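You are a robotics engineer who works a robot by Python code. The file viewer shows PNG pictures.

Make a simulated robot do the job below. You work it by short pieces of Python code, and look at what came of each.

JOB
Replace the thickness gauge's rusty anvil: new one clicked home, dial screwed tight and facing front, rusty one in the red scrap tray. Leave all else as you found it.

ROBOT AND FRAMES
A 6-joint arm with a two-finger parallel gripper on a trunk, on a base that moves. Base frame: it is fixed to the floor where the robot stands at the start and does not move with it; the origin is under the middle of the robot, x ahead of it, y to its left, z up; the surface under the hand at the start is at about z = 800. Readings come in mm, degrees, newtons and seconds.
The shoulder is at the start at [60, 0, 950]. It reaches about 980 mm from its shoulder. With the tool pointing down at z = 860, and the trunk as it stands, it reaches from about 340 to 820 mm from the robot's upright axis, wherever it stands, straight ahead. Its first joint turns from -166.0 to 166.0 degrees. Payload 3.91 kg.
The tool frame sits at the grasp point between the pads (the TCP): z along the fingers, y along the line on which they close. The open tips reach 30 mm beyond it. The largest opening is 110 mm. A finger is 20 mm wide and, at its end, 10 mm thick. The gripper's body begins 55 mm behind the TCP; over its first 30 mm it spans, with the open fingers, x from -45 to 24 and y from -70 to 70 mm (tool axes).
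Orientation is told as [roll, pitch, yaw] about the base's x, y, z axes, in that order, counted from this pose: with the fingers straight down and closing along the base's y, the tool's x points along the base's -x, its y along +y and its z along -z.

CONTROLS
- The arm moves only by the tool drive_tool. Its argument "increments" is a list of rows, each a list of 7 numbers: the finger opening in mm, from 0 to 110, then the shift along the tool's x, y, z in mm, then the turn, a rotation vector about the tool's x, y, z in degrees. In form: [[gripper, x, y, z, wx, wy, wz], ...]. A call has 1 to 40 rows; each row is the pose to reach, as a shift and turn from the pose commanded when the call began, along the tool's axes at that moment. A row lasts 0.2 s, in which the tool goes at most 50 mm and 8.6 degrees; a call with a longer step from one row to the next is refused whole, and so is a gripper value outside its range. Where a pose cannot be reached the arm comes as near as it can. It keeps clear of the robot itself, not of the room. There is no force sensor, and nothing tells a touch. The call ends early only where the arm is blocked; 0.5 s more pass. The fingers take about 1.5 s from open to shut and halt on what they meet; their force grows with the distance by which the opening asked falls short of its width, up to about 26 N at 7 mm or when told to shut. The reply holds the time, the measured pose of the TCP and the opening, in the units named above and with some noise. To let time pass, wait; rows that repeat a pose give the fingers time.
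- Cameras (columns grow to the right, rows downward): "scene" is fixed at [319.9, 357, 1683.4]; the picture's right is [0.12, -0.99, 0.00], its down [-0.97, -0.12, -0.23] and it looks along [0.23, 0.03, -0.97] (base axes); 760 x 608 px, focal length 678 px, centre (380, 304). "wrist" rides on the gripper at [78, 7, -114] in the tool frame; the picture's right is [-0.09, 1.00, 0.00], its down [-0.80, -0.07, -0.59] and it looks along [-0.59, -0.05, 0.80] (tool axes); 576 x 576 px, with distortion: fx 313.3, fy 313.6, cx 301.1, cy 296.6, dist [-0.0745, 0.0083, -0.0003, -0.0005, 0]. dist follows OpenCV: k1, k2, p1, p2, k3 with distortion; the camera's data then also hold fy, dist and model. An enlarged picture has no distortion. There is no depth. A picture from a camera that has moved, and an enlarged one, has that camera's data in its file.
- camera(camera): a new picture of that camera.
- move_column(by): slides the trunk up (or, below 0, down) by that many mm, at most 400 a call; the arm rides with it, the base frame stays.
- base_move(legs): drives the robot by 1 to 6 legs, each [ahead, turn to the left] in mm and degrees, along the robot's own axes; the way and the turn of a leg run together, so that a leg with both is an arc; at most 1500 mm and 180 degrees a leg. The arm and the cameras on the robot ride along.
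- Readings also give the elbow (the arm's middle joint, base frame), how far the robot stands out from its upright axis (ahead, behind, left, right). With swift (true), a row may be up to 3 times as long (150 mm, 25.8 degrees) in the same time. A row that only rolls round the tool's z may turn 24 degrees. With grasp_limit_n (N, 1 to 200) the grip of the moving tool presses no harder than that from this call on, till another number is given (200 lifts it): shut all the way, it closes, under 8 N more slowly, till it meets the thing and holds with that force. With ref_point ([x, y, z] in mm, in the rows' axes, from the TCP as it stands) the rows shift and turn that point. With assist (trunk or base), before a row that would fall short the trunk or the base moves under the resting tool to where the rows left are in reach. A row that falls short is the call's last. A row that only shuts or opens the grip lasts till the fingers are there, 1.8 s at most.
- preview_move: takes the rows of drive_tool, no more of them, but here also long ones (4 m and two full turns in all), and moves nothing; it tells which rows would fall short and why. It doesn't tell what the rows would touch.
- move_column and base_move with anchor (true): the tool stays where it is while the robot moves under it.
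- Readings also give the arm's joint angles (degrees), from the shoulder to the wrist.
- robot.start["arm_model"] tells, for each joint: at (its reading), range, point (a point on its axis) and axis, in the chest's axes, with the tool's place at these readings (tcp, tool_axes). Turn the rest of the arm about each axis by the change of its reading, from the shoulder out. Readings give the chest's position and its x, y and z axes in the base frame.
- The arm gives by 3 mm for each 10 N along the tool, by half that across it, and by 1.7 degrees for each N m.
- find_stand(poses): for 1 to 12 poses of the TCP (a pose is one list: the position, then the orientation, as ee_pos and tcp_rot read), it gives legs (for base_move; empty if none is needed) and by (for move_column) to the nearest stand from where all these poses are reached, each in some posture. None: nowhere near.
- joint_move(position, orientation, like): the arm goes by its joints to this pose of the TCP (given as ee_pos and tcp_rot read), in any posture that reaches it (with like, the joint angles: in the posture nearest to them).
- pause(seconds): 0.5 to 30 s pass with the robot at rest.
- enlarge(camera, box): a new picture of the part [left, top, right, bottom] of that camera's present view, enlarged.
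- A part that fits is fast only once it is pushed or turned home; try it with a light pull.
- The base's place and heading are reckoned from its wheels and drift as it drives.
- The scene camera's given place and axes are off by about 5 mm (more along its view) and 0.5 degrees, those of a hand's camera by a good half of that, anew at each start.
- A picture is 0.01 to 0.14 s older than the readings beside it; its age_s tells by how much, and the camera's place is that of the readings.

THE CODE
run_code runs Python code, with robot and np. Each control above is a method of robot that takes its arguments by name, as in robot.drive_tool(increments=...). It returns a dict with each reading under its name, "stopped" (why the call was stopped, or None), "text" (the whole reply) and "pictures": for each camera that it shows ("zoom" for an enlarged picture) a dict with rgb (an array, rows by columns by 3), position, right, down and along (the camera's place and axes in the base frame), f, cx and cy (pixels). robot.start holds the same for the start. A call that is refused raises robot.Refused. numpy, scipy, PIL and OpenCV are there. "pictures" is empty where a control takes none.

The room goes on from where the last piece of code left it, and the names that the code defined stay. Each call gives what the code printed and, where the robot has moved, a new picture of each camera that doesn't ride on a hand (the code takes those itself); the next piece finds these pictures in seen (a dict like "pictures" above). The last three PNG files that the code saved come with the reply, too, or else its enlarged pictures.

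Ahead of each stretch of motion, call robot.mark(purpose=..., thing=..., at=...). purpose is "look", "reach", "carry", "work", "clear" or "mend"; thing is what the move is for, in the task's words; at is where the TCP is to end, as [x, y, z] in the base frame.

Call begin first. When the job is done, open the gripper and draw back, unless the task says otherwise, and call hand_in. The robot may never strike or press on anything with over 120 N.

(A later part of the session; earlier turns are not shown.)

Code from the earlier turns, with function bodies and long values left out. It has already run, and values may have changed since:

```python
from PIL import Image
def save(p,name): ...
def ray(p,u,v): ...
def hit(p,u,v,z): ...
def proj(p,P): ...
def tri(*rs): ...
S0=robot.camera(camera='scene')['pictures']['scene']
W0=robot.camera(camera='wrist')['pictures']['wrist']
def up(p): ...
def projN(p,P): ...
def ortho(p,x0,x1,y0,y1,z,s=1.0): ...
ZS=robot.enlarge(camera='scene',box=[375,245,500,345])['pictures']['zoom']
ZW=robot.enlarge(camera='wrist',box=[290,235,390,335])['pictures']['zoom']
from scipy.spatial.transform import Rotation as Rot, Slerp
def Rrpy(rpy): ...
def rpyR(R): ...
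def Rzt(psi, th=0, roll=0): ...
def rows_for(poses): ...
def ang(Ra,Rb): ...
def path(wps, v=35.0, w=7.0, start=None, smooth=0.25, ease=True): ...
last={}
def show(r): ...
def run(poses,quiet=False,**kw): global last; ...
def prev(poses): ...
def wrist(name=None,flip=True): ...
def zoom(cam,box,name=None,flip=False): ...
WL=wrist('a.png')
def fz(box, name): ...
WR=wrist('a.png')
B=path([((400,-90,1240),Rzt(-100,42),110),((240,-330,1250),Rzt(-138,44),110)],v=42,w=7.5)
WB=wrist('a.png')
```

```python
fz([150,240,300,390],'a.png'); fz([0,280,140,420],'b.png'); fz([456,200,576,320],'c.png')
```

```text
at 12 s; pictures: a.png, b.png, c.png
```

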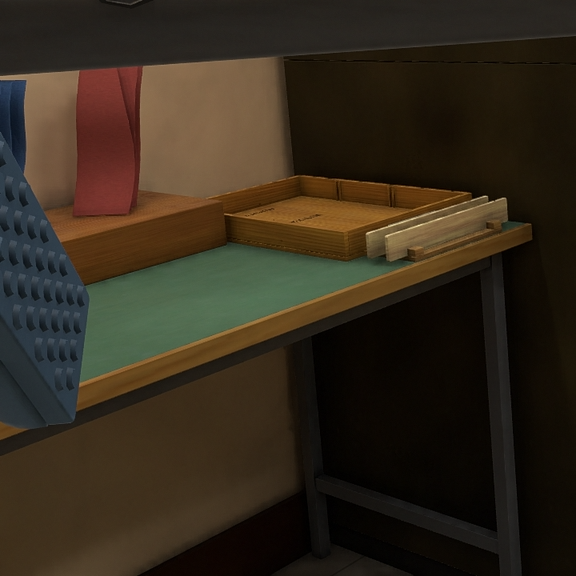

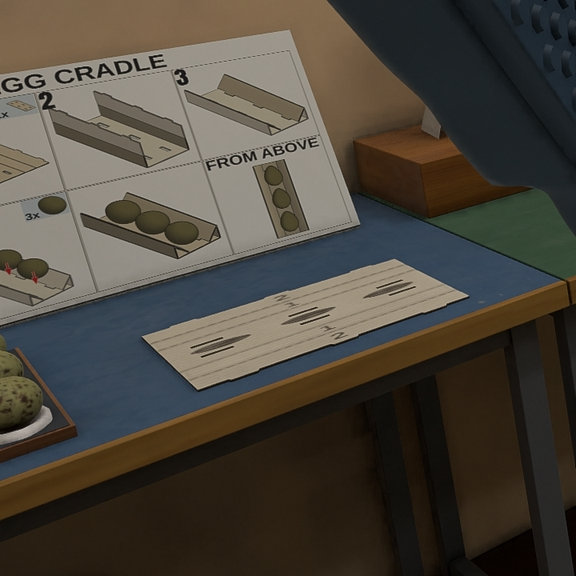

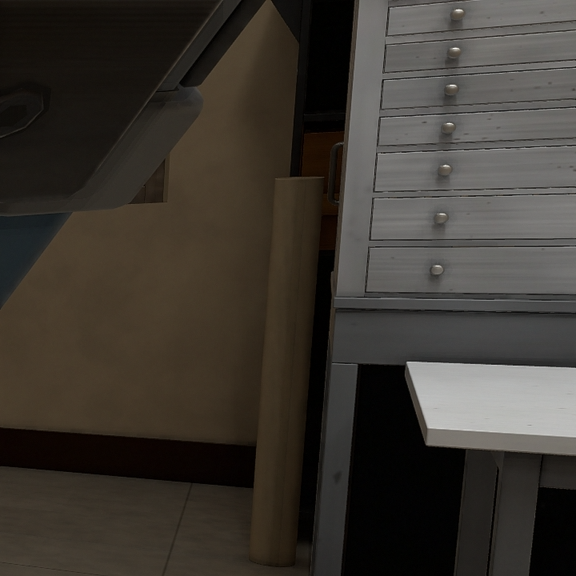

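```python
def fhit(p,u,v,z): return hit(p,576-u,576-v,z)
print('leg foot',fhit(WB,555,396,0))
for z in (700,750,800,850): print(z,fhit(WB,543,277,z),fhit(WB,547,292,z))
print('cab corner',fhit(WB,358,425,0),'left counter',fhit(WL,262,503,0),fhit(WL,0,555,0))
B=path([((80,-390,1250),Rzt(-170,44),110),((-110,-370,1250),Rzt(-203,44),110)],v=42,w=7.5); prev(B)
```

```text
leg foot [-2330.2     83.92     0.  ]
700 [-3252.51     6.42   700.  ] [-2561.58    -9.59   700.  ]
750 [-2940.7    -15.25   750.  ] [-2309.65   -29.87   750.  ]
800 [-2628.89   -36.91   800.  ] [-2057.71   -50.15   800.  ]
850 [-2317.07   -58.58   850.  ] [-1805.77   -70.42   850.  ]
cab corner [-1339.9   -988.95     0.  ] left counter [ 512.5  1366.12    0.  ] [-586.8  1377.96    0.  ]
every row is in reach
at 12 s; pictures: scene
```

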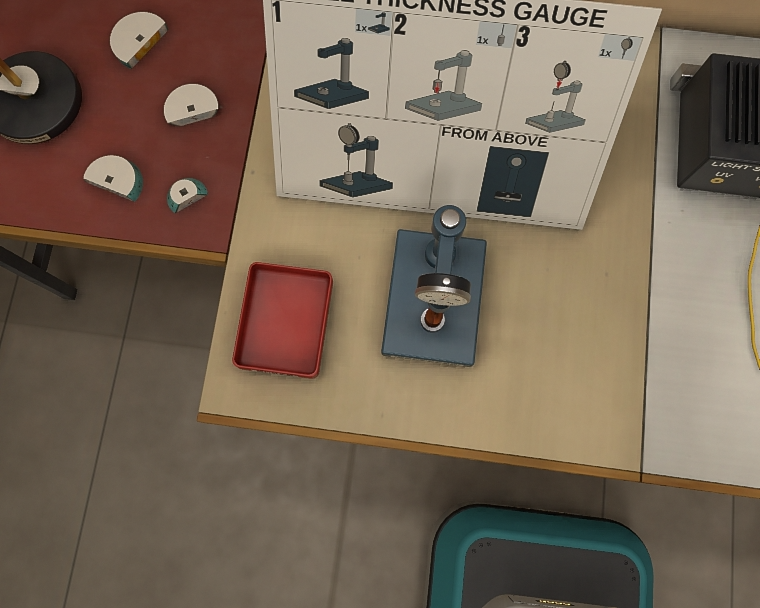

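```python
robot.mark(purpose='look',thing='new anvil',at=[-110,-370,1250])
run(B)
WC=wrist('a.png')
```

```text
t 14.5 pos [-109.7 -369.9 1248. ] rot [ -0.2 -43.9 157.1] grip 110.0 stopped None
   joints [95.3, 3.1, 0.0, 85.0, -42.8, 103.6, 101.6] | cmd [-110. -370. 1250.] [  0. -44. 157.]
at 14 s; pictures: scene, a.png
```

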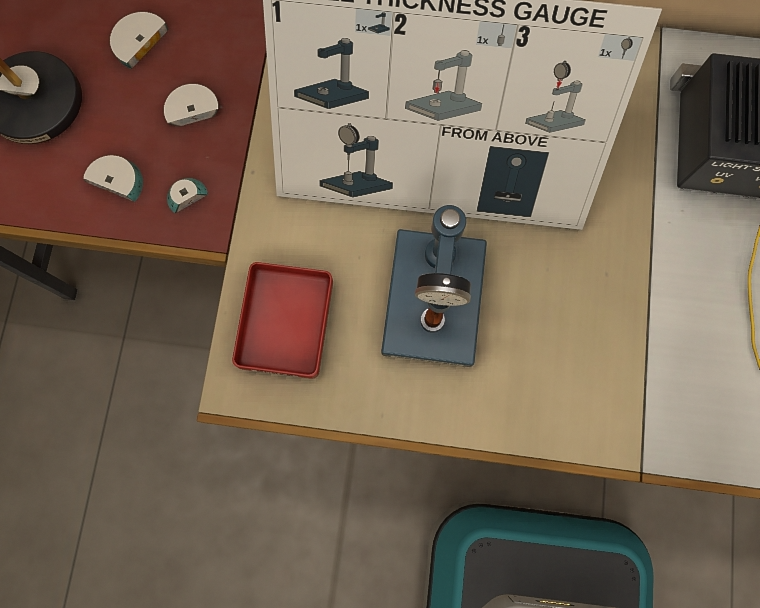

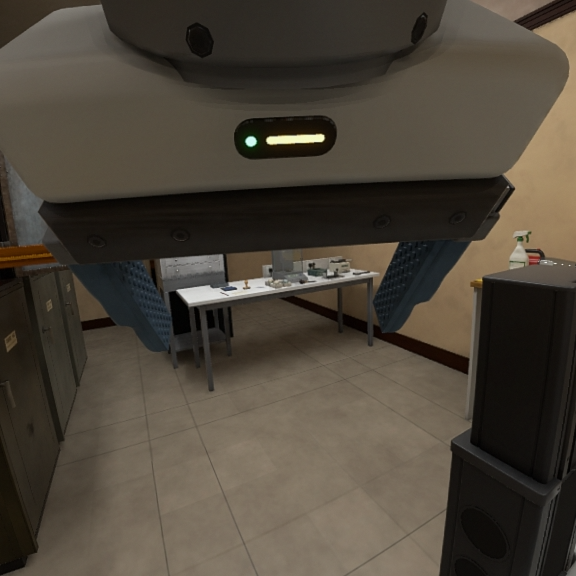

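```python
fz([195,245,290,340],'a.png'); fz([285,230,385,330],'b.png'); fz([470,200,576,306],'c.png')
```

```text
at 14 s; pictures: a.png, b.png, c.png
```

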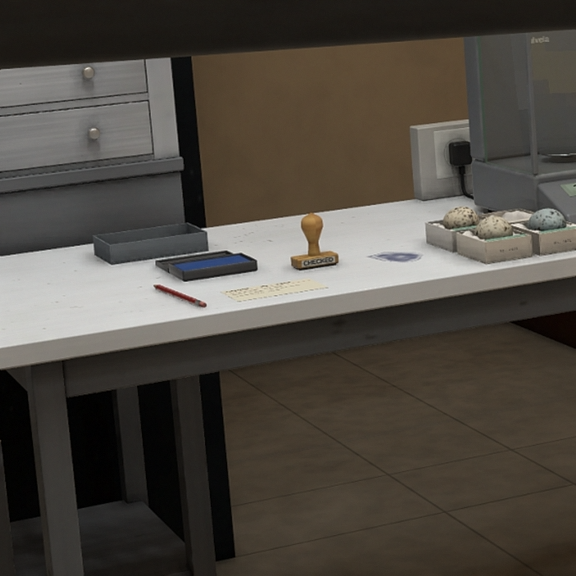

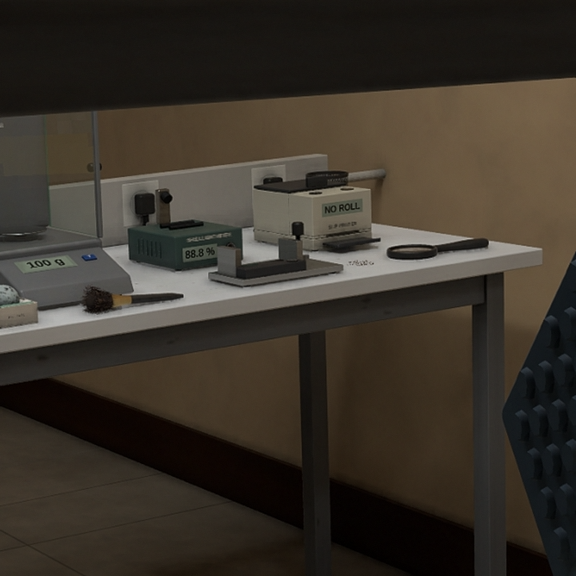

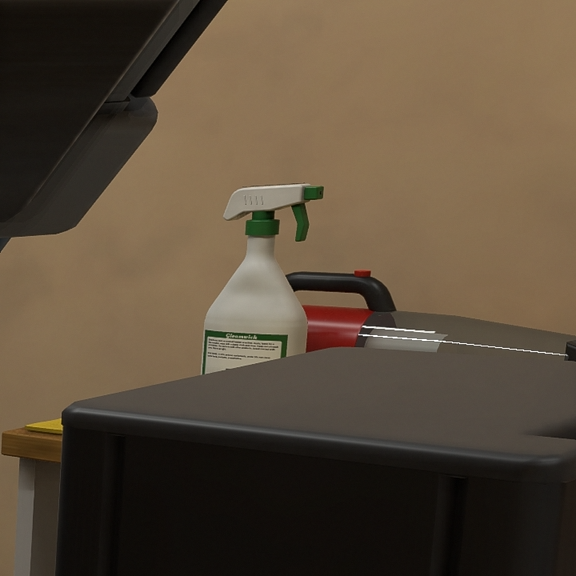

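```python
zoom('scene',[190,20,440,220],'a.png'); zoom('scene',[190,200,660,490],'b.png'); zoom('scene',[400,185,500,265],'c.png')
```

```text
at 14 s; pictures: a.png, b.png, c.png
```

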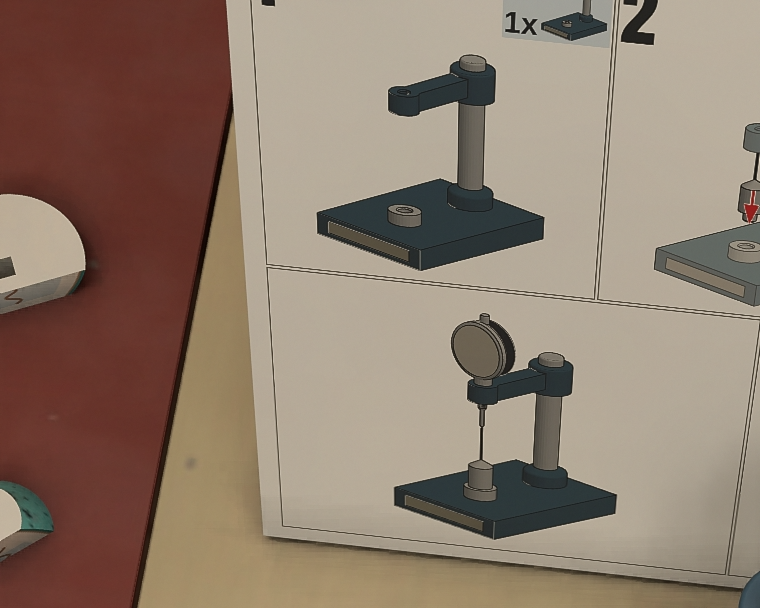

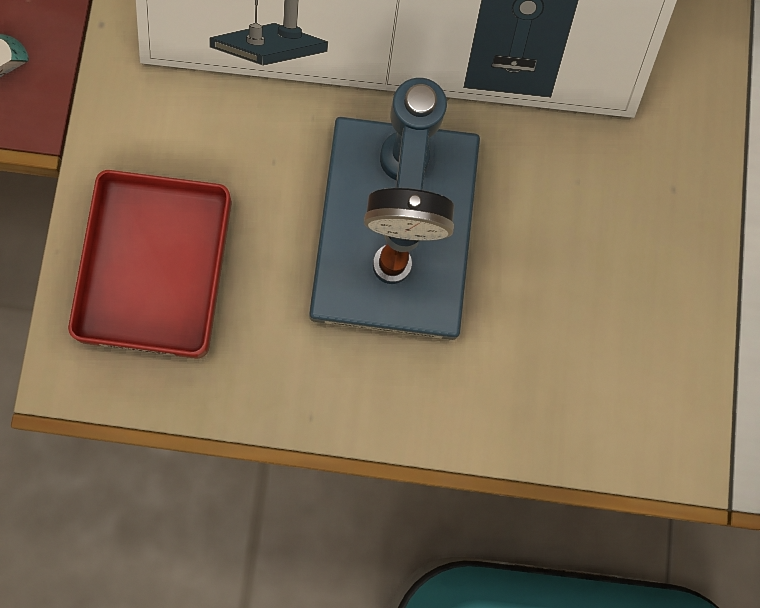

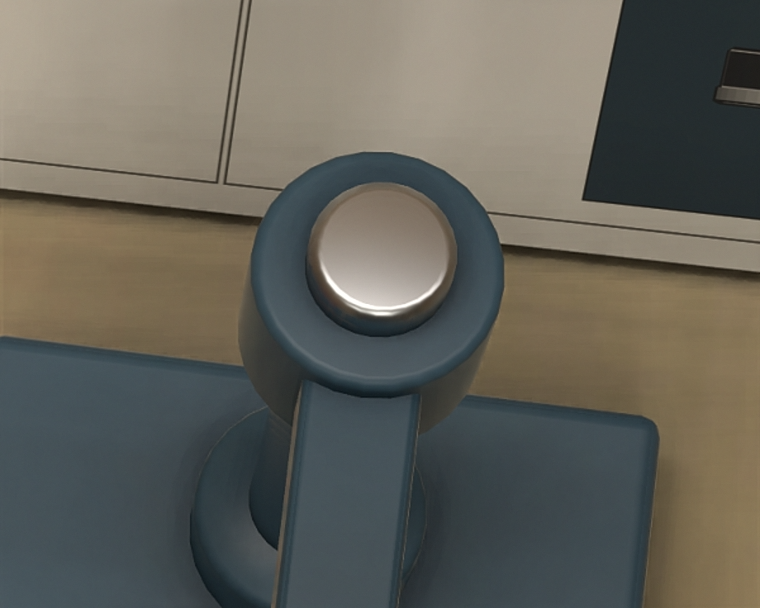

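```python
for z in (880,900,920): print(z,hit(S0,704,160,z),hit(S0,714,54,z), fhit(WR,141,411,z), fhit(WR,80,453,z))
print(hit(S0,678,188,800))
B=path([((80,-390,1250),Rzt(-170,44),100),((240,-340,1250),Rzt(-138,44),90),((440,-230,1240),Rzt(-88,42),80)],v=44,w=7.8); prev(B)
robot.mark(purpose='look',thing='new anvil',at=[440,-230,1240])
run(B)
WD=wrist('a.png')
fz([190,240,390,440],'b.png')
```

```text
880 [750.61  -8.55 880.  ] [906.64 -19.79 880.  ] [ 890.32 -168.16  880.  ] [903.17 -32.1  880.  ]
900 [739.89   0.55 900.  ] [892.03 -10.41 900.  ] [ 864.67 -146.08  900.  ] [876.84 -17.13 900.  ]
920 [729.17   9.65 920.  ] [877.43  -1.03 920.  ] [ 839.02 -123.99  920.  ] [850.52  -2.17 920.  ]
[746.39  -9.46 800.  ]
every row is in reach
t 18.5 pos [ 438.8 -229.5 1238.7] rot [ -0.1 -42.  -88. ] grip 80.4 stopped None
   joints [13.9, -3.1, 0.0, 92.8, -40.9, 79.8, 77.9] | cmd [ 440. -230. 1240.] [  0. -42. -88.]
at 19 s; pictures: scene, a.png, b.png
```

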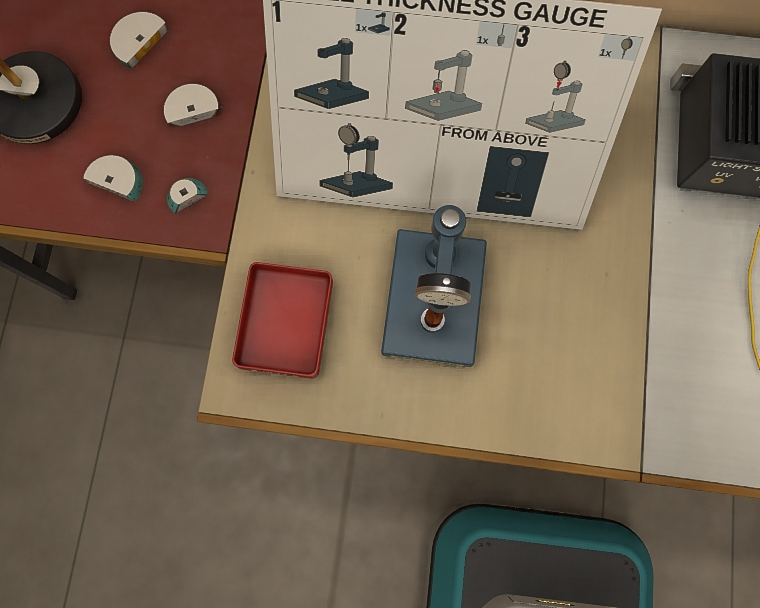

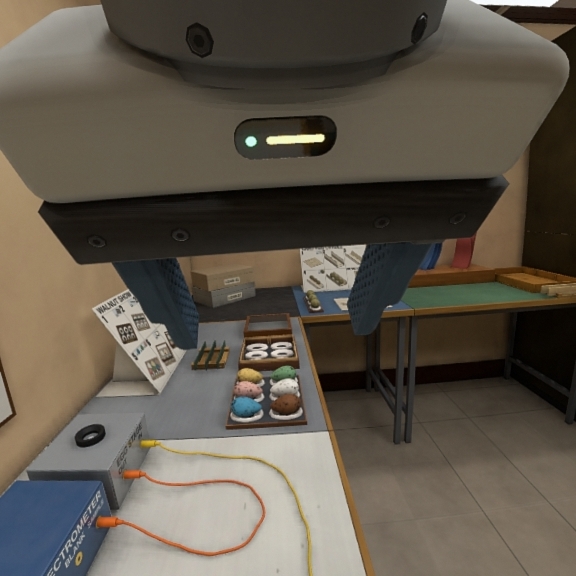

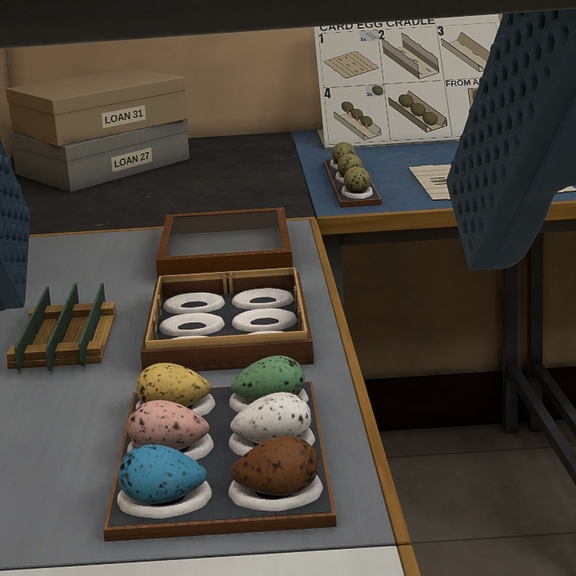

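```python
B=path([((600,-110,1190),Rzt(-10,15),78),((730,0,1090),Rzt(60,22),78),((775,35,985),Rzt(86,33),78)],v=40,w=7.8); print(len(B)); prev(B)
```

```text
26
every row is in reach
at 19 s; pictures: scene
```

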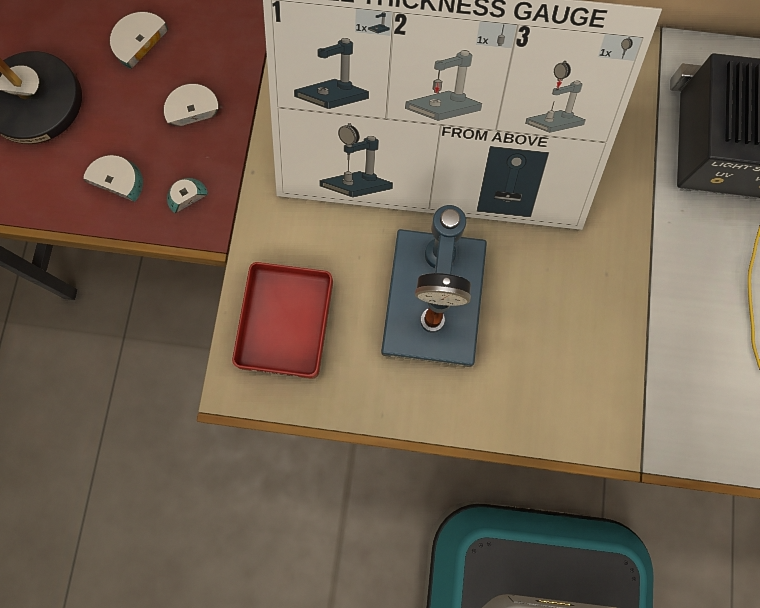

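```python
robot.mark(purpose='look',thing='new anvil',at=[775,35,985])
run(B)
WE=wrist('a.png')
```

```text
t 24.2 pos [774.6  34.  984.6] rot [  0.  -32.9  85.8] grip 78.5 stopped None
   joints [6.1, 52.1, 0.0, 45.1, 32.9, 85.1, -95.5] | cmd [775.  35. 985.] [ -0. -33.  86.]
at 24 s; pictures: scene, a.png
```

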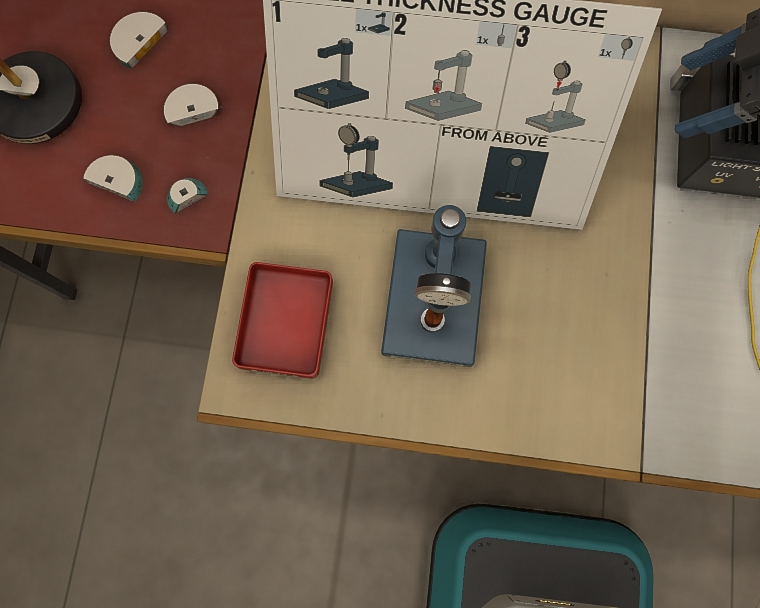

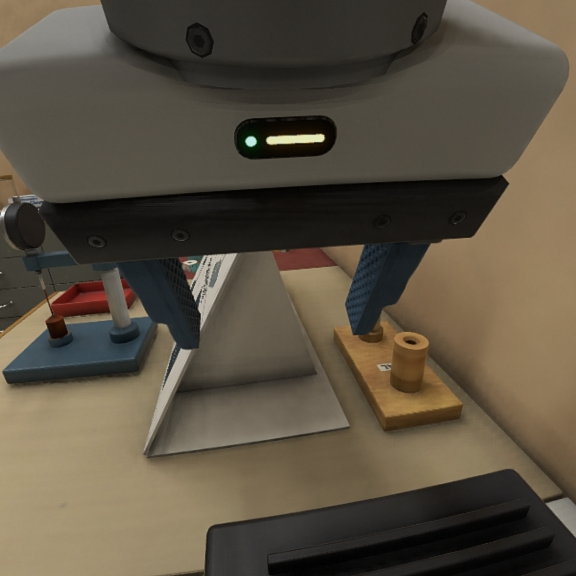

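```python
ZH=fz([320,280,480,440],'a.png'); ZG=fz([0,185,170,395],'b.png'); ZK=fz([130,240,370,480],'c.png')
```

```text
at 24 s; pictures: a.png, b.png, c.png
```

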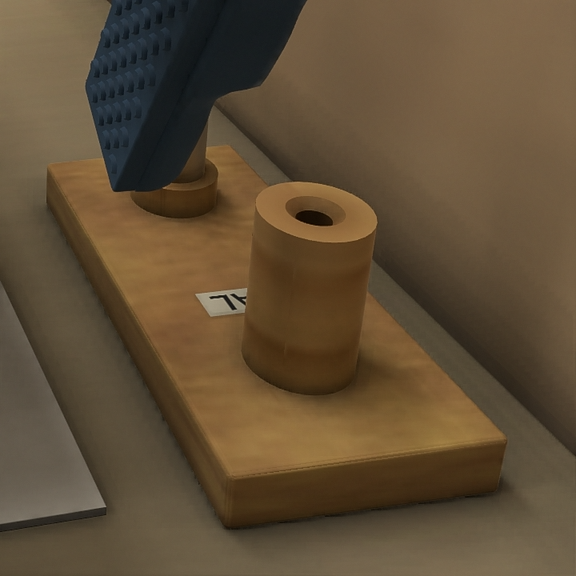

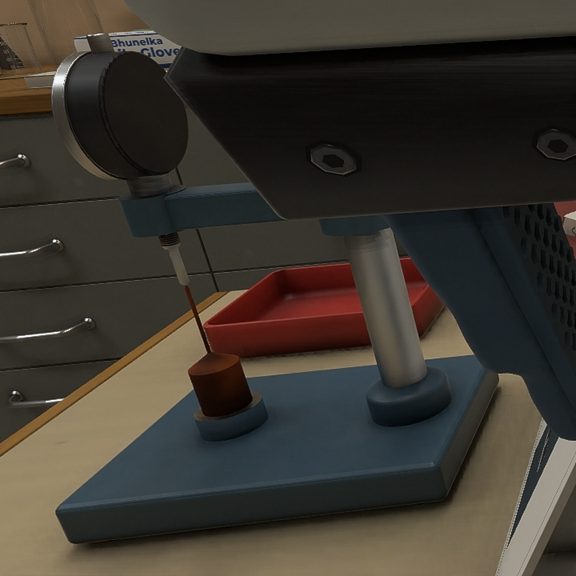

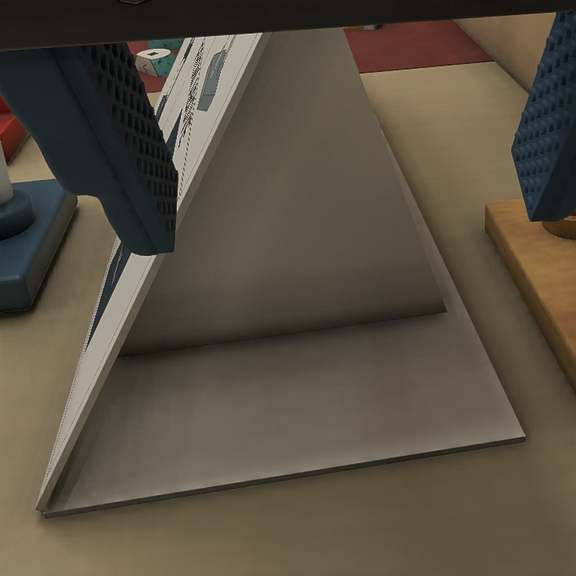

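```python
def fray(p,u,v): return ray(p,576-u,576-v)
print('cam',WE['position'])
print('holder bottom near L,R',fhit(ZH,229,528,800),fhit(ZH,502,490,800),'far L',fhit(ZH,47,205,800))
def onvert(r,xy): # z where ray passes closest to a vertical line
    o,d=r; t=np.dot(np.array(xy)-o[:2],d[:2])/np.dot(d[:2],d[:2]); P=o+t*d; return P,np.linalg.norm(P[:2]-xy)
c=fhit(ZH,229,528,800); print('top of corner',onvert(fray(ZH,229,478),c[:2]))
for z in (814,816,818):
    print(z,'corners',fhit(ZH,229,478,z),fhit(ZH,507,438,z),fhit(ZH,47,165,z),fhit(ZH,230,146,z))
    print('  tall base c',fhit(ZH,300,358,z),'low base c',fhit(ZH,175,198,z))
c=fhit(ZH,300,358,816); print('tall top',onvert(fray(ZH,316,211),c[:2]))
c=fhit(ZH,175,198,816); print('low top',onvert(fray(ZH,177,172),c[:2]))
print('sheet foot',fhit(ZK,42,517,800),fhit(ZK,526,441,800),'rib',fhit(ZK,447,312,803))
print('wall',fhit(WE,543,503,800),fhit(WE,337,265,800))
print('gauge base corners',fhit(ZG,72,545,800),fhit(ZG,447,500,800))
ax=np.array([508,310.])
for n,uv in dict(sock_top=(229,408),shoulder=(214,366),needle_base=(210,354),needle_tip=(186,286),thread_end=(171,246),arm_under=(162,228),arm_top=(156,196),dial_c=(117,115),cap_top=(97,35)).items(): print(n,onvert(fray(ZG,*uv),ax))
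print('tri needle base',tri(fray(ZG,210,354),ray(ZW,295,391)),tri(fray(ZG,210,354),ray(ZS,364,419)))
print('tri cap',tri(fray(ZG,97,35),ray(ZS,435,218)))
```

```text
cam [ 758.8  -90.6 1038.6]
holder bottom near L,R [880.73 109.99 800.  ] [959.55 107.75 800.  ] far L [884.97 275.9  800.  ]
top of corner (array([879.64, 110.64, 817.  ]), np.float64(1.2691303641701974))
814 corners [881.27 113.37 814.  ] [961.75 111.94 814.  ] [887.47 284.2  814.  ] [967.41 281.89 814.  ]
  tall base c [924.73 153.31 814.  ] low base c [927.45 248.2  814.  ]
816 corners [880.18 111.55 816.  ] [959.95 110.14 816.  ] [886.32 280.87 816.  ] [965.55 278.57 816.  ]
  tall base c [923.26 151.13 816.  ] low base c [925.94 245.19 816.  ]
818 corners [879.09 109.73 818.  ] [958.14 108.34 818.  ] [885.18 277.53 818.  ] [963.69 275.25 818.  ]
  tall base c [921.78 148.96 818.  ] low base c [924.44 242.17 818.  ]
tall top (array([922.71, 151.51, 867.83]), np.float64(0.6610433177655725))
low top (array([926.  , 245.16, 827.52]), np.float64(0.06492276150341475))
sheet foot [661.55 121.57 800.  ] [850.53 120.65 800.  ] rib [840.38 202.2  803.  ]
wall [963.74  18.93 800.  ] [996.64 588.65 800.  ]
gauge base corners [456.52 257.04 800.  ] [623.8  254.79 800.  ]
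sock_top (array([508.27, 310.17, 834.29]), np.float64(0.3226780295331399))
shoulder (array([508.15, 310.09, 858.83]), np.float64(0.17899905303474165))
needle_base (array([508.21, 310.13, 865.61]), np.float64(0.24830065953606073))
needle_tip (array([508.11, 310.07, 902.74]), np.float64(0.13275372986653294))
thread_end (array([507.79, 309.87, 923.55]), np.float64(0.2516229571986577))
arm_under (array([506.96, 309.35, 932.86]), np.float64(1.226457347903016))
arm_top (array([508.52, 310.33, 948.15]), np.float64(0.6169502461383745))
dial_c (array([505.41, 308.36, 986.63]), np.float64(3.063587944086006))
cap_top (array([ 507.69,  309.8 , 1020.98]), np.float64(0.3708732888906281))
tri needle base (array([506.58, 310.22, 864.31]), [1.6142389854105228, 1.6142389854106074]) (array([508.84, 311.54, 865.53]), [1.3000055597773983, 1.300005559777464])
tri cap (array([ 508.05,  311.9 , 1021.22]), [1.4550653454707503, 1.4550653454709104])
at 24 s; pictures: none, as the robot has not moved
```

```python
for n,uv in dict(leg1a=(244,131),leg1b=(226,131),leg2=(387,121),leg3=(52,158),baseFL=(272,60),baseF=(200,89),baseFR=(125,90)).items(): print(n,hit(W0,*uv,0),hit(W0,*uv,250))
for z in (0,200,300,400): print(z,hit(S0,560,510,z),hit(S0,430,570,z),hit(S0,653,590,z),hit(W0,200,89,z))
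for z in (900,1000,1100,1200): print('trunk',z,hit(S0,550,597,z),hit(W0,140,11,z))
Image.fromarray(W0['rgb'][0:220,0:440]).resize((1320,660),Image.LANCZOS).save('a.png')
print(last['text'])
print(robot.find_stand(poses=[[923,151,912,0,0,0],[926,245,862,0,0,0],[508,310,985,0,0,0]])['text'])
```

```text
leg1a [404.92  67.28   0.  ] [373.4  112.17 250.  ]
leg1b [398.49   5.4    0.  ] [368.32  63.36 250.  ]
leg2 [415.06 555.86   0.  ] [381.4  497.55 250.  ]
leg3 [ 407.61 -665.63    0.  ] [ 375.52 -465.92  250.  ]
baseFL [210.28 191.18   0.  ] [219.88 209.9  250.  ]
baseF [264.46 -52.28   0.  ] [262.61  17.87 250.  ]
baseFR [ 235.87 -301.26    0.  ] [ 240.06 -178.52  250.  ]
0 [272.17 -80.72   0.  ] [100.45 212.03   0.  ] [ 120.97 -305.81    0.  ] [264.46 -52.28   0.  ]
200 [277.84 -28.72 200.  ] [126.53 229.26 200.  ] [ 144.6  -227.06  200.  ] [262.98   3.84 200.  ]
300 [280.67  -2.72 300.  ] [139.56 237.87 300.  ] [ 156.42 -187.69  300.  ] [262.24  31.9  300.  ]
400 [283.51  23.29 400.  ] [152.6  246.48 400.  ] [ 168.24 -148.32  400.  ] [261.5   59.96 400.  ]
trunk 900 [206.56 158.4  900.  ] [204.28 169.52 900.  ]
trunk 1000 [ 221.02  183.75 1000.  ] [ 222.42  208.42 1000.  ]
trunk 1100 [ 235.49  209.1  1100.  ] [ 240.55  247.32 1100.  ]
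trunk 1200 [ 249.96  234.45 1200.  ] [ 258.69  286.22 1200.  ]
time: 24.2
ee_pos: [774.6, 34.0, 984.6]
tcp_rot: [0.0, -32.9, 85.8]
grip_width: 78.5
joint angles: [6.1, 52.1, 0.0, 45.1, 32.9, 85.1, -95.5]
elbow: [397.7, -37.9, 1167.5]
joints allow a turn about the tool's z of: [260.0, -70.0]
trunk travel left (down, up): [-375.0, 235.0]
robot x, y, heading: [3.1, 2.9, -0.0]
stands out: [830.0, 260.0, 263.0, 263.0]
chest position: [-0.4, 0.3, 949.3]
chest axes: [[1.0, 0.0, -0.0002], [0.0, 1.0, 0.0], [0.0002, 0.0, 1.0]]
legs: [[0.0, 63.4], [335.4, 0.0], [0.0, -78.4]]
by: 200.0
at 24 s; pictures: scene, a.png
```

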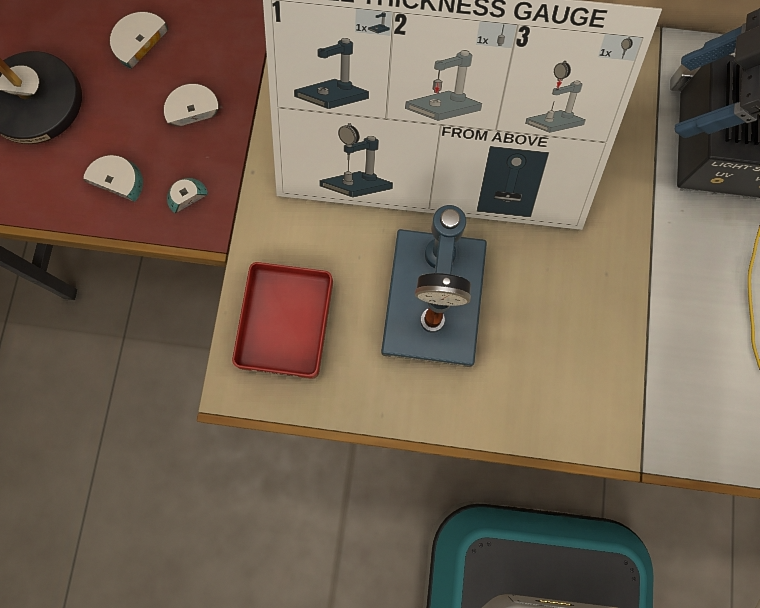

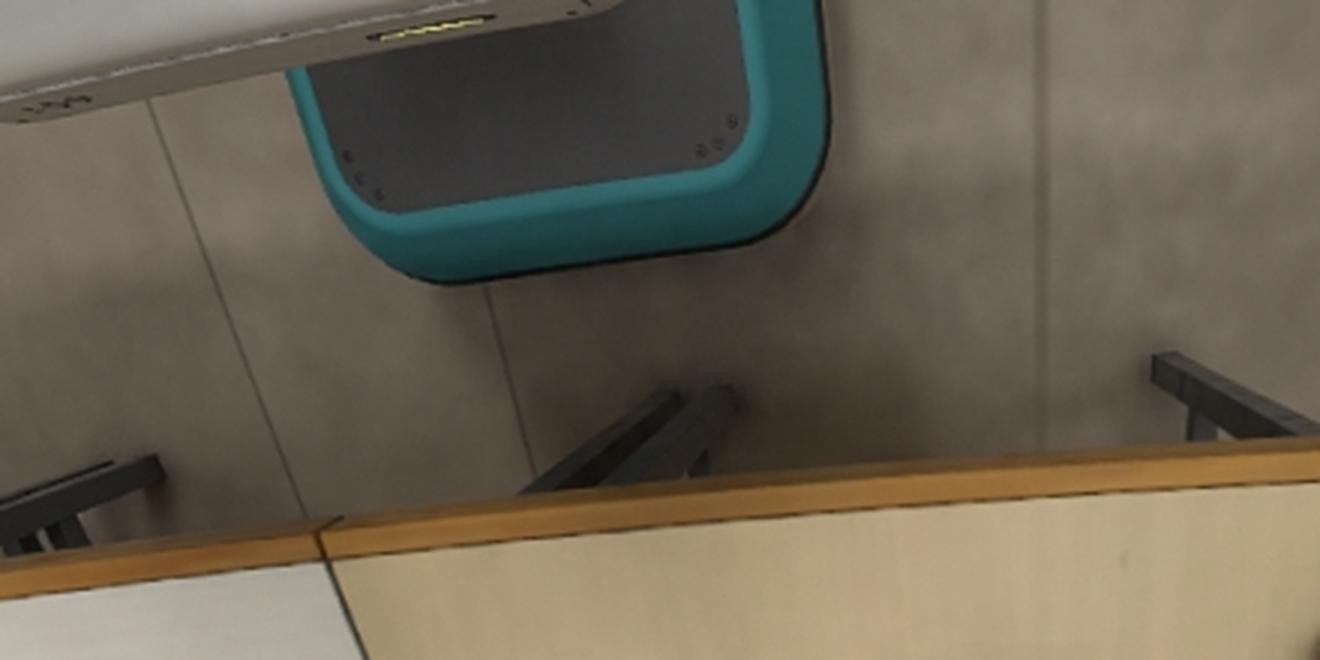

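```python
from PIL import ImageDraw
Zw=fz([400,300,576,520],'a.png')
im=Image.fromarray(S0['rgb']).crop((380,360,760,608)).resize((1140,744),Image.LANCZOS); dr=ImageDraw.Draw(im)
def pp(P): u,v=proj(S0,P); return ((u-380)*3,(v-360)*3)
Wc=np.array([332.1,272.9,1274.5]); E=np.array([162.5,102.6,1351.]); d=(Wc-E)/np.linalg.norm(Wc-E); n=np.array([-0.707,0.707,0])
for s in range(-60,241,30):
    for k in range(-60,61,10):
        x,y=pp(Wc-d*s+n*k); rr=3 if k else 5; dr.ellipse([x-rr,y-rr,x+rr,y+rr],fill='red' if (k%50==0) else 'yellow')
im.save('b.png')
# sheet top right corner
print('sheet corner',tri(ray(S0,661,9),fray(WR,0,450)))
for uv in [(0,447),(82,575)]: 
    o,dd=fray(WR,*uv); print(o+dd*(120-o[1])/dd[1])
o,dd=ray(S0,661,9); 
for y in (115,120,125): print(y,o+dd*(y-o[1])/dd[1])
print('edge in WE')
for uv in [(38,508),(150,255),(245,36)]:
    o,dd=fray(ZK,*uv); print(o+dd*(121-o[1])/dd[1])
print('rib edge')
for uv in [(447,312),(345,28)]:
    o,dd=fray(ZK,*uv); print(o+dd*(202-o[1])/dd[1])
print('left top corner from WL',[ (lambda o,dd:o+dd*(545-o[1])/dd[1])(*fray(WL,*uv)) for uv in [(524,343),(428,514)]])
```

```text
sheet corner (array([887.28,  85.73, 978.68]), [4.0156275161356385, 4.015627516135546])
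[ 776.17  120.   1046.54]
[695.33 120.   907.04]
115 [ 834.19  115.   1045.08]
120 [ 823.57  120.   1058.27]
125 [ 812.94  125.   1071.46]
edge in WE
[661.3  121.   805.38]
[716.79 121.   907.46]
[755.19 121.   979.24]
rib edge
[840.33 202.   803.16]
[795.96 202.   956.2 ]
left top corner from WL [array([ 816.14,  545.  , 1061.39]), array([666.1 , 545.  , 799.65])]
at 24 s; pictures: a.png, b.png
```

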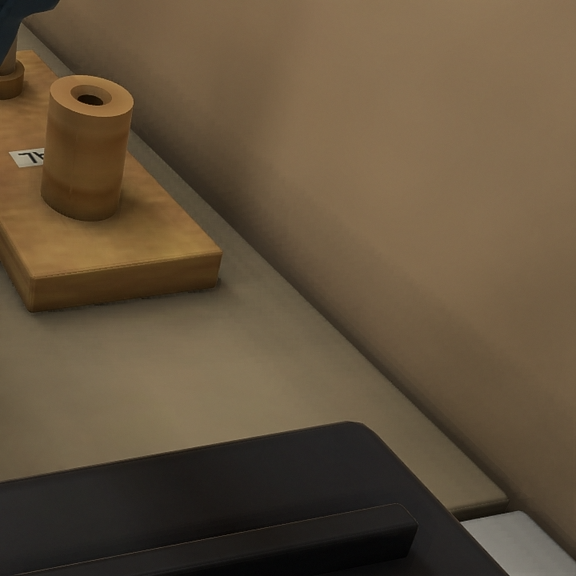

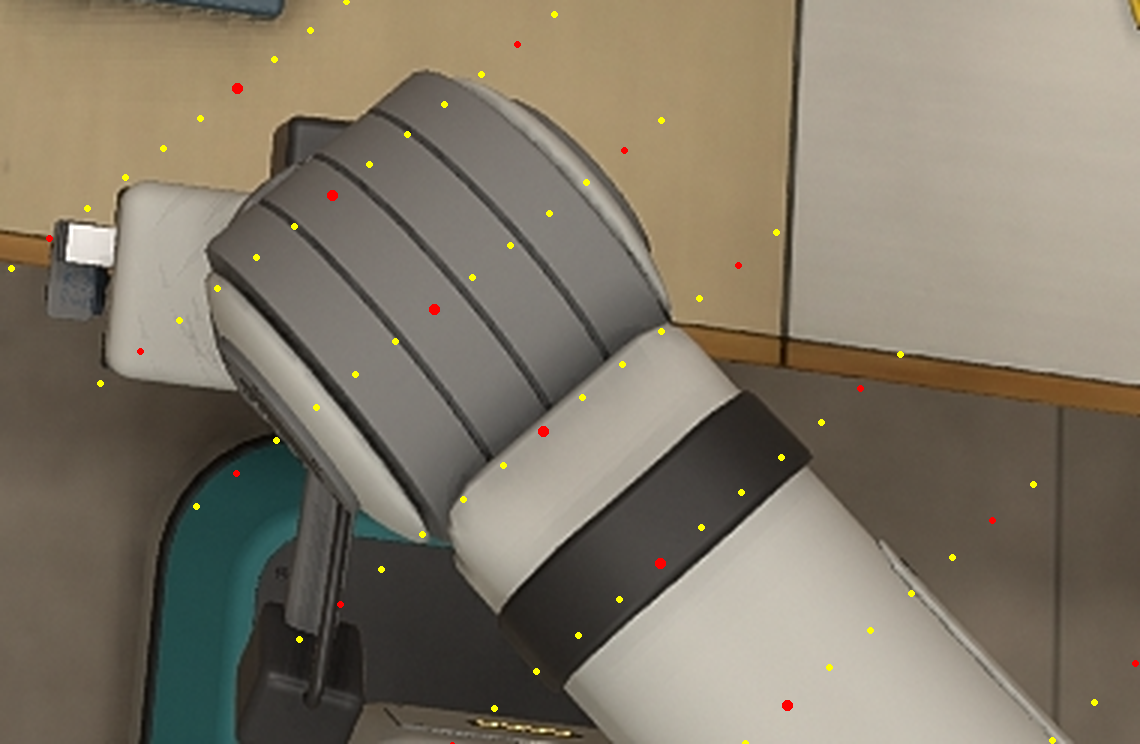

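```python
print('table back edge',[fhit(Zw,*uv,800) for uv in [(25,25),(250,245),(400,395),(510,502)]])
print('holder',fhit(Zw,222,284,800),fhit(Zw,32,311,800))
AM=robot.start['arm_model']
JI=[0,1,3,4,5,6]
def fk(q,chest):
    T=np.eye(4); pts={}
    for i in range(7):
        if i==2: continue
        a=np.array(AM['axis'][i],float); a/=np.linalg.norm(a); p=np.array(AM['point'][i],float)
        pts[i]=T[:3,:3]@p+T[:3,3]+chest
        M=np.eye(4); M[:3,:3]=Rot.from_rotvec(a*np.radians(q[i]-AM['at'][i])).as_matrix(); M[:3,3]=p-M[:3,:3]@p
        T=T@M
    return T[:3,:3]@np.array(AM['tcp'])+T[:3,3]+chest, T[:3,:3]@np.array(AM['tool_axes']).T, pts
from scipy.optimize import least_squares
def ik(p,R,chest,q0):
    def f(x):
        q=np.zeros(7); q[JI]=x; a,b,_=fk(q,chest)
        return np.r_[a-p,Rot.from_matrix(b.T@R).as_rotvec()*200]
    lo=np.array([AM['range'][i][0] for i in JI]);hi=np.array([AM['range'][i][1] for i in JI]); lo[2]=13
    s=least_squares(f,np.clip(np.array(q0)[JI],lo+.1,hi-.1),bounds=(lo,hi)); q=np.zeros(7); q[JI]=s.x
    return q,np.linalg.norm(s.fun)
a,b,pts=fk(last['joint angles'],np.array(last['chest position'])); print(a,rpyR(b),pts)
def boxpts(x0,x1,y0,y1,z0,z1,s=6):
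    g=np.stack(np.meshgrid(*[np.linspace(a,b,max(2,int((b-a)/s)+1)) for a,b in ((x0,x1),(y0,y1),(z0,z1))],indexing='ij'),-1).reshape(-1,3)
    m=(np.isclose(g[:,0],x0)|np.isclose(g[:,0],x1)|np.isclose(g[:,1],y0)|np.isclose(g[:,1],y1)|np.isclose(g[:,2],z0)|np.isclose(g[:,2],z1)); return g[m]
def hand(g):
    return dict(body=boxpts(-24,24,-70,70,-85,-55),motor=boxpts(-45,0,-22,22,-95,-55),house=boxpts(-28,28,-65,65,-125,-85),flange=boxpts(-36,36,-36,36,-170,-125),
      cam=boxpts(55,105,-16,30,-150,-100),brk=boxpts(30,80,-8,16,-150,-125),
      fing=np.vstack([boxpts(-10,10,g/2,g/2+12,-10,30,4),boxpts(-10,10,-g/2-12,-g/2,-10,30,4),boxpts(-10,10,g/2,g/2+20,-55,-10,4),boxpts(-10,10,-g/2-20,-g/2,-55,-10,4)]))
def dseg(P,a,b):
    t=np.clip((P-a)@(b-a)/np.dot(b-a,b-a),0,1); return np.linalg.norm(P-a-t[:,None]*(b-a),axis=1)
def dcyl(P,c,r,z0,z1):
    dr=np.hypot(P[:,0]-c[0],P[:,1]-c[1])-r; dz=np.maximum(z0-P[:,2],P[:,2]-z1)
    return np.hypot(np.maximum(dr,0),np.maximum(dz,0))+np.minimum(np.maximum(dr,dz),0)
def dbox(P,lo,hi):
    q=np.maximum(np.array(lo)-P,P-np.array(hi)); return np.linalg.norm(np.maximum(q,0),axis=1)+np.minimum(q.max(1),0)
def dsheet(P):
    o=np.array([663,0,800.]); u=np.array([153,0,260.]); L=np.linalg.norm(u); u/=L; n=np.array([u[2],0,-u[0]])
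    Q=np.stack([(P-o)@u,P[:,1],(P-o)@n],1); return dbox(Q,[0,119,-2],[L,545,5])
def drib(P):
    s=(P[:,0]-840+0.29*(P[:,2]-803))*0.96; return np.where((s>0)&(P[:,1]<200),np.hypot(s,200-P[:,1]),np.maximum(np.maximum(s,200-P[:,1]),np.maximum(P[:,2]-1030,(663+0.59*(P[:,2]-800))-P[:,0])))
OB=dict(wall=lambda P:1000-P[:,0],sheet=dsheet,rib=drib,bush=lambda P:dcyl(P,(923,151),17,800,869),holder=lambda P:dbox(P,[880,108,800],[965,280,818]),light=lambda P:dbox(P,[745,-175,800],[910,-8,886]),table=lambda P:P[:,2]-801)
def clear(p,R,g,chest,q0,OB=OB):
    q,e=ik(p,R,chest,q0); _,_,pts=fk(q,chest); out={}
    for hn,H in hand(g).items():
        P=H@R.T+p
        for on,fn in OB.items(): out[hn,on]=fn(P).min()
    P=np.linspace(pts[5],pts[3],40)
    for on,fn in OB.items(): out['arm',on]=fn(P).min()-42
    return q,e,sorted([(round(float(v),1),k) for k,v in out.items()])[:4]
q0=last['joint angles']
for dz in (0,200):
  for az in (80,90,97):
    for th in (45,52):
        R=Rzt(az,th); p=np.array([926,245,850.])-R[:,2]*22
        q,e,c=clear(p,R,42,np.array([115,0,949.+dz]),q0); print(dz,az,th,np.round(q),round(e,1),c)
```

```text
table back edge [array([992.73, 340.52, 800.  ]), array([987.89, 125.28, 800.  ]), array([985.21,  54.89, 800.  ]), array([984.73,  20.25, 800.  ])]
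holder [961.51 108.64 800.  ] [881.07 110.65 800.  ]
[773.88  35.53 984.26] [  0.1  -32.78  85.82] {0: array([ 59.6,   0.3, 789.5]), 1: array([ 59.6,   0.3, 949.5]), 3: array([ 396.45,  -35.71, 1165.44]), 4: array([ 517.91,  -48.71, 1188.09]), 5: array([ 766.15,  -75.19, 1156.61]), 6: array([ 768.79,  -37.38, 1097.76])}
0 80 45 [ -7.  61.   0.  50.  49.  64. -94.] 0.0 [(0.8, ('arm', 'sheet')), (11.6, ('body', 'wall')), (19.1, ('body', 'bush')), (19.3, ('fing', 'holder'))]
0 80 52 [  -5.   62.    0.   52.   58.   64. -101.] 0.0 [(9.5, ('body', 'bush')), (13.0, ('body', 'wall')), (17.1, ('arm', 'sheet')), (19.2, ('fing', 'holder'))]
0 90 45 [ -6.  69.   0.  34.  46.  76. -95.] 0.0 [(4.0, ('body', 'wall')), (6.3, ('arm', 'sheet')), (9.0, ('house', 'wall')), (19.3, ('body', 'bush'))]
0 90 52 [  -5.   69.    0.   36.   54.   76. -100.] 0.0 [(4.0, ('body', 'wall')), (9.0, ('house', 'wall')), (9.6, ('body', 'bush')), (19.2, ('fing', 'holder'))]
0 97 45 [ -6.  79.   0.  13.  45.  88. -92.] 2.9 [(-6.8, ('body', 'wall')), (-5.6, ('house', 'wall')), (8.7, ('arm', 'sheet')), (16.6, ('arm', 'wall'))]
0 97 52 [ -5.  81.   0.  13.  52.  89. -94.] 2.3 [(-7.6, ('body', 'wall')), (-6.7, ('house', 'wall')), (9.5, ('body', 'bush')), (13.4, ('arm', 'wall'))]
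200 80 45 [  -7.   79.    0.   44.   55.   56. -106.] 0.0 [(-0.5, ('arm', 'sheet')), (11.6, ('body', 'wall')), (19.1, ('body', 'bush')), (19.3, ('fing', 'holder'))]
200 80 52 [  -5.   81.    0.   45.   64.   58. -113.] 0.0 [(9.5, ('body', 'bush')), (13.0, ('body', 'wall')), (16.1, ('arm', 'sheet')), (19.2, ('fing', 'holder'))]
200 90 45 [  -6.   89.    0.   25.   49.   69. -103.] 0.0 [(4.0, ('body', 'wall')), (4.9, ('arm', 'sheet')), (9.0, ('house', 'wall')), (19.3, ('body', 'bush'))]
200 90 52 [  -5.   92.    0.   21.   56.   72. -106.] 0.0 [(4.0, ('body', 'wall')), (9.0, ('house', 'wall')), (9.6, ('body', 'bush')), (19.2, ('fing', 'holder'))]
200 97 45 [  -6.   94.    0.   13.   46.   77. -103.] 9.9 [(-6.8, ('body', 'wall')), (-5.6, ('house', 'wall')), (5.8, ('arm', 'sheet')), (18.6, ('flange', 'wall'))]
200 97 52 [  -5.   95.    0.   13.   53.   78. -106.] 12.9 [(-7.6, ('body', 'wall')), (-6.7, ('house', 'wall')), (9.5, ('body', 'bush')), (17.1, ('flange', 'wall'))]
at 24 s; pictures: none, as the robot has not moved
```

```python
ZD=fz([0,188,96,284],'a.png'); ZA=fz([15,260,111,356],'b.png')
print('disc back top',hit(ZS,442,176,1015),'case/bezel',hit(ZS,430,252,1015),'bezel front',hit(ZS,425,280,1016),'cap',hit(ZS,435,218,1021),'face c',hit(ZS,409,329,985))
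print('widths',hit(ZS,244,290,985),hit(ZS,582,330,985),hit(ZS,258,222,985),hit(ZS,584,245,985))
sh=np.array([-100,0,0.])
for nm,p,R in [('dial',(508,310,995),Rzt(-90)),('anvil0',np.array([508,310,850])-Rzt(0,52)[:,2]*22,Rzt(0,52)),('anvil25',np.array([508,310,850])-Rzt(25,52)[:,2]*22,Rzt(25,52)),
   ('tray',(495,507,835),Rzt(45,40)),('park',(560,125,835),Rzt(75,70,180)),('park2',(600,100,835),Rzt(-30,70,180))]:
    q,e=ik(np.array(p,float),R,np.array([100,0,949.]),[-30,10,0,110,0,60,60 if nm!='park2' else -120]); print(nm,np.round(q),round(e,1))
```

```text
disc back top [ 518.56  311.8  1015.  ] case/bezel [ 505.13  312.47 1015.  ] bezel front [ 499.93  312.88 1016.  ] cap [ 509.4   312.63 1021.  ] face c [499.15 312.7  985.  ]
widths [502.58 342.06 985.  ] [502.7  282.72 985.  ] [515.13 340.99 985.  ] [518.04 283.8  985.  ]
dial [-42.  12.   0. 105.   0.  63. 132.] 0.0
anvil0 [-61.  20.   0. 137. -98.  44. 150.] 0.0
anvil25 [ -52.   15.    0.  145. -142.   35.  165.] 0.0
tray [ -60.   31.    0.  114. -114.   10.  125.] 0.0
park [ 10.  33.   0. 136.  91.  69.  11.] 0.0
park2 [ -36.   33.    0.  139. -111.   67.   -8.] 0.0
at 24 s; pictures: a.png, b.png
```

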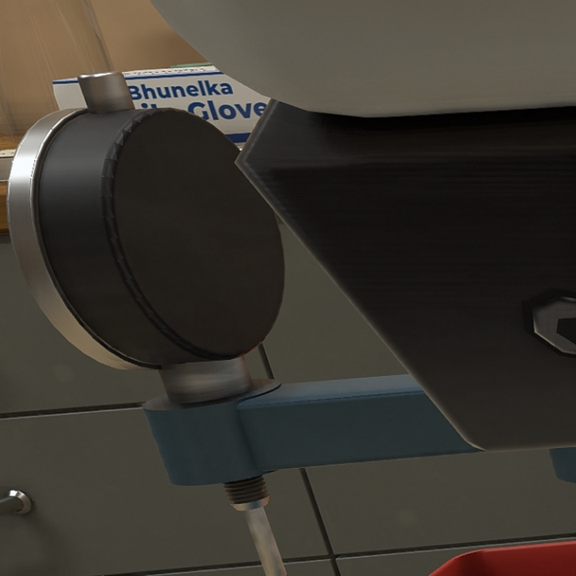

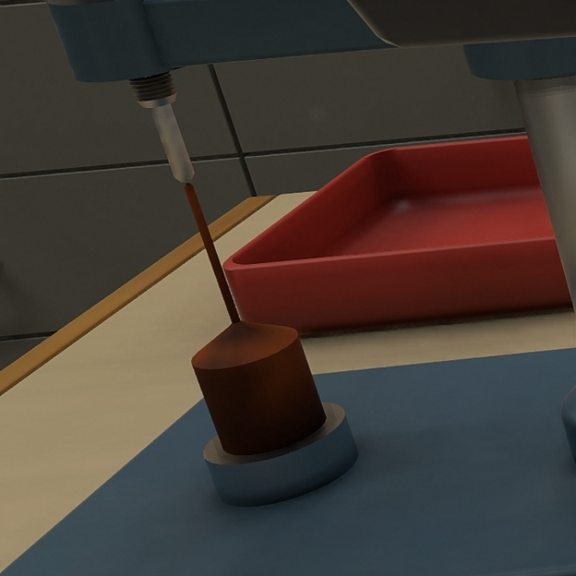

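```python
B=path([((680,20,1075),Rzt(65,20),70),((520,150,1115),Rzt(30,5),58),((362,308,1105),Rzt(0,0),50)],v=40,w=7.5); prev(B)
robot.mark(purpose='reach',thing='dial',at=[462,308,1105])
r=run(B)
S1=r['pictures']['scene'] if 'scene' in r['pictures'] else None
before=r
if not r['stopped']:
    r=robot.base_move(legs=[[100,0]]); print(r['text']); last=r
W1=wrist('a.png')
```

```text
every row is in reach
t 27.9 pos [ 362.8  307.7 1104.9] rot [0.  0.1 0. ] grip 50.7 stopped None
   joints [-45.4, 3.3, 0.0, 98.2, 0.0, 78.5, 45.5] | cmd [ 362.  308. 1105.] [ 0.  0. -0.]
time: 29.4
ee_pos: [465.2, 306.9, 1106.5]
tcp_rot: [0.1, 0.1, 0.1]
grip_width: 50.7
joint angles: [-45.3, 3.3, 0.0, 98.2, 0.1, 78.5, 45.2]
elbow: [203.9, 43.3, 1348.7]
trunk travel left (down, up): [-375.0, 235.0]
robot x, y, heading: [102.3, -4.2, 0.3]
stands out: [418.0, 260.0, 363.0, 263.0]
chest position: [103.5, -0.7, 950.0]
chest axes: [[1.0, 0.0004, -0.0003], [-0.0004, 1.0, -0.0001], [0.0003, 0.0001, 1.0]]
at 29 s; pictures: scene, a.png
```

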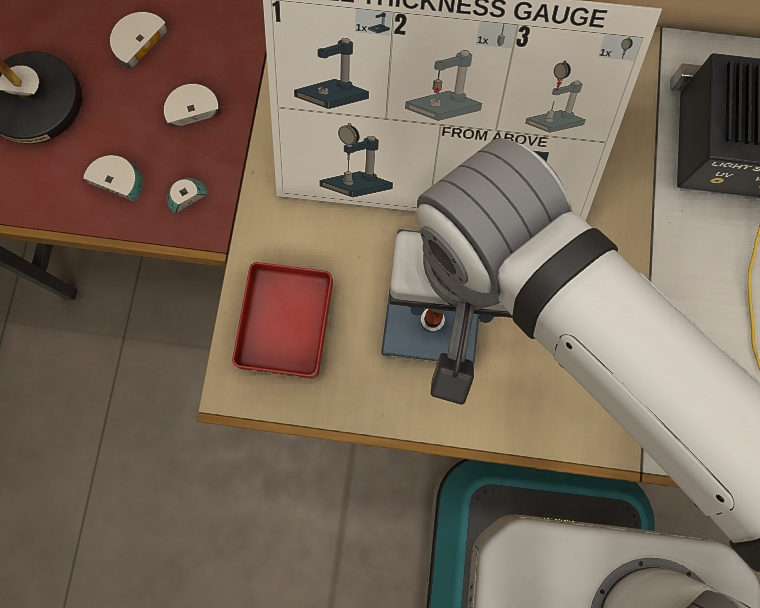

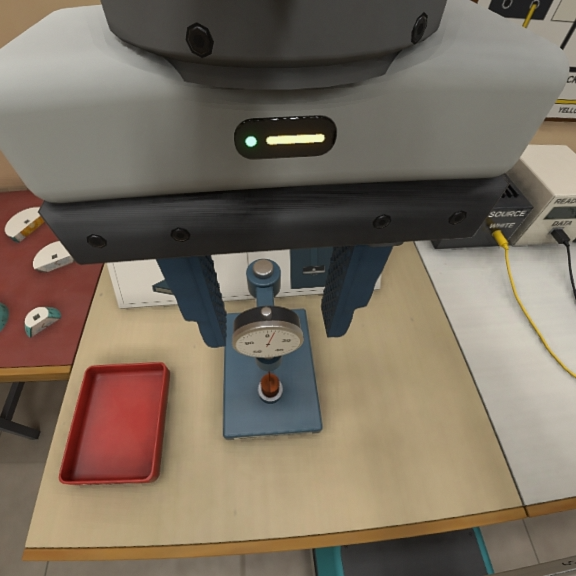

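```python
def avgshot(box=None,n=6,flipbox=True):
    ps=[];ee=[];rr=[];gg=[]
    for i in range(n):
        if box is None: r=robot.camera(camera='wrist'); p=r['pictures']['wrist']
        else:
            l,t,rt,b=box; r=robot.enlarge(camera='wrist',box=[int(576-rt),int(576-b),int(576-l),int(576-t)]); p=r['pictures']['zoom']
        ps.append(p)
        if 'ee_pos' in r: ee.append(r['ee_pos']); rr.append(r['tcp_rot']); gg.append(r['grip_width'])
    q=dict(ps[-1]); q['rgb']=np.mean([p['rgb'] for p in ps],0).astype(np.uint8)
    for k in ('position','right','down','along'): q[k]=np.mean([p[k] for p in ps],0)
    print('pos sd',np.std([p['position'] for p in ps],0),'keys',[k for k in r if k not in('text','pictures')])
    if ee: q['ee']=np.mean(ee,0); q['R']=Rot.from_matrix([Rrpy(x) for x in rr]).mean().as_matrix(); q['g']=np.mean(gg); print(q['ee'],np.std(ee,0),rpyR(q['R']),q['g'])
    return q
Z1=avgshot([192,240,362,410]); up(Z1).save('a.png')
Z1b=avgshot([220,295,316,391],2); up(Z1b).save('b.png')
Z1c=avgshot([212,340,332,460],2); up(Z1c).save('c.png')
```

```text
pos sd [0. 0. 0.] keys ['stopped', '3.33 times; it has an f, cx and cy of its own']
pos sd [0. 0. 0.] keys ['stopped', '5.93 times; it has an f, cx and cy of its own']
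pos sd [0. 0. 0.] keys ['stopped', '4.61 times; it has an f, cx and cy of its own']
at 29 s; pictures: a.png, b.png, c.png
```

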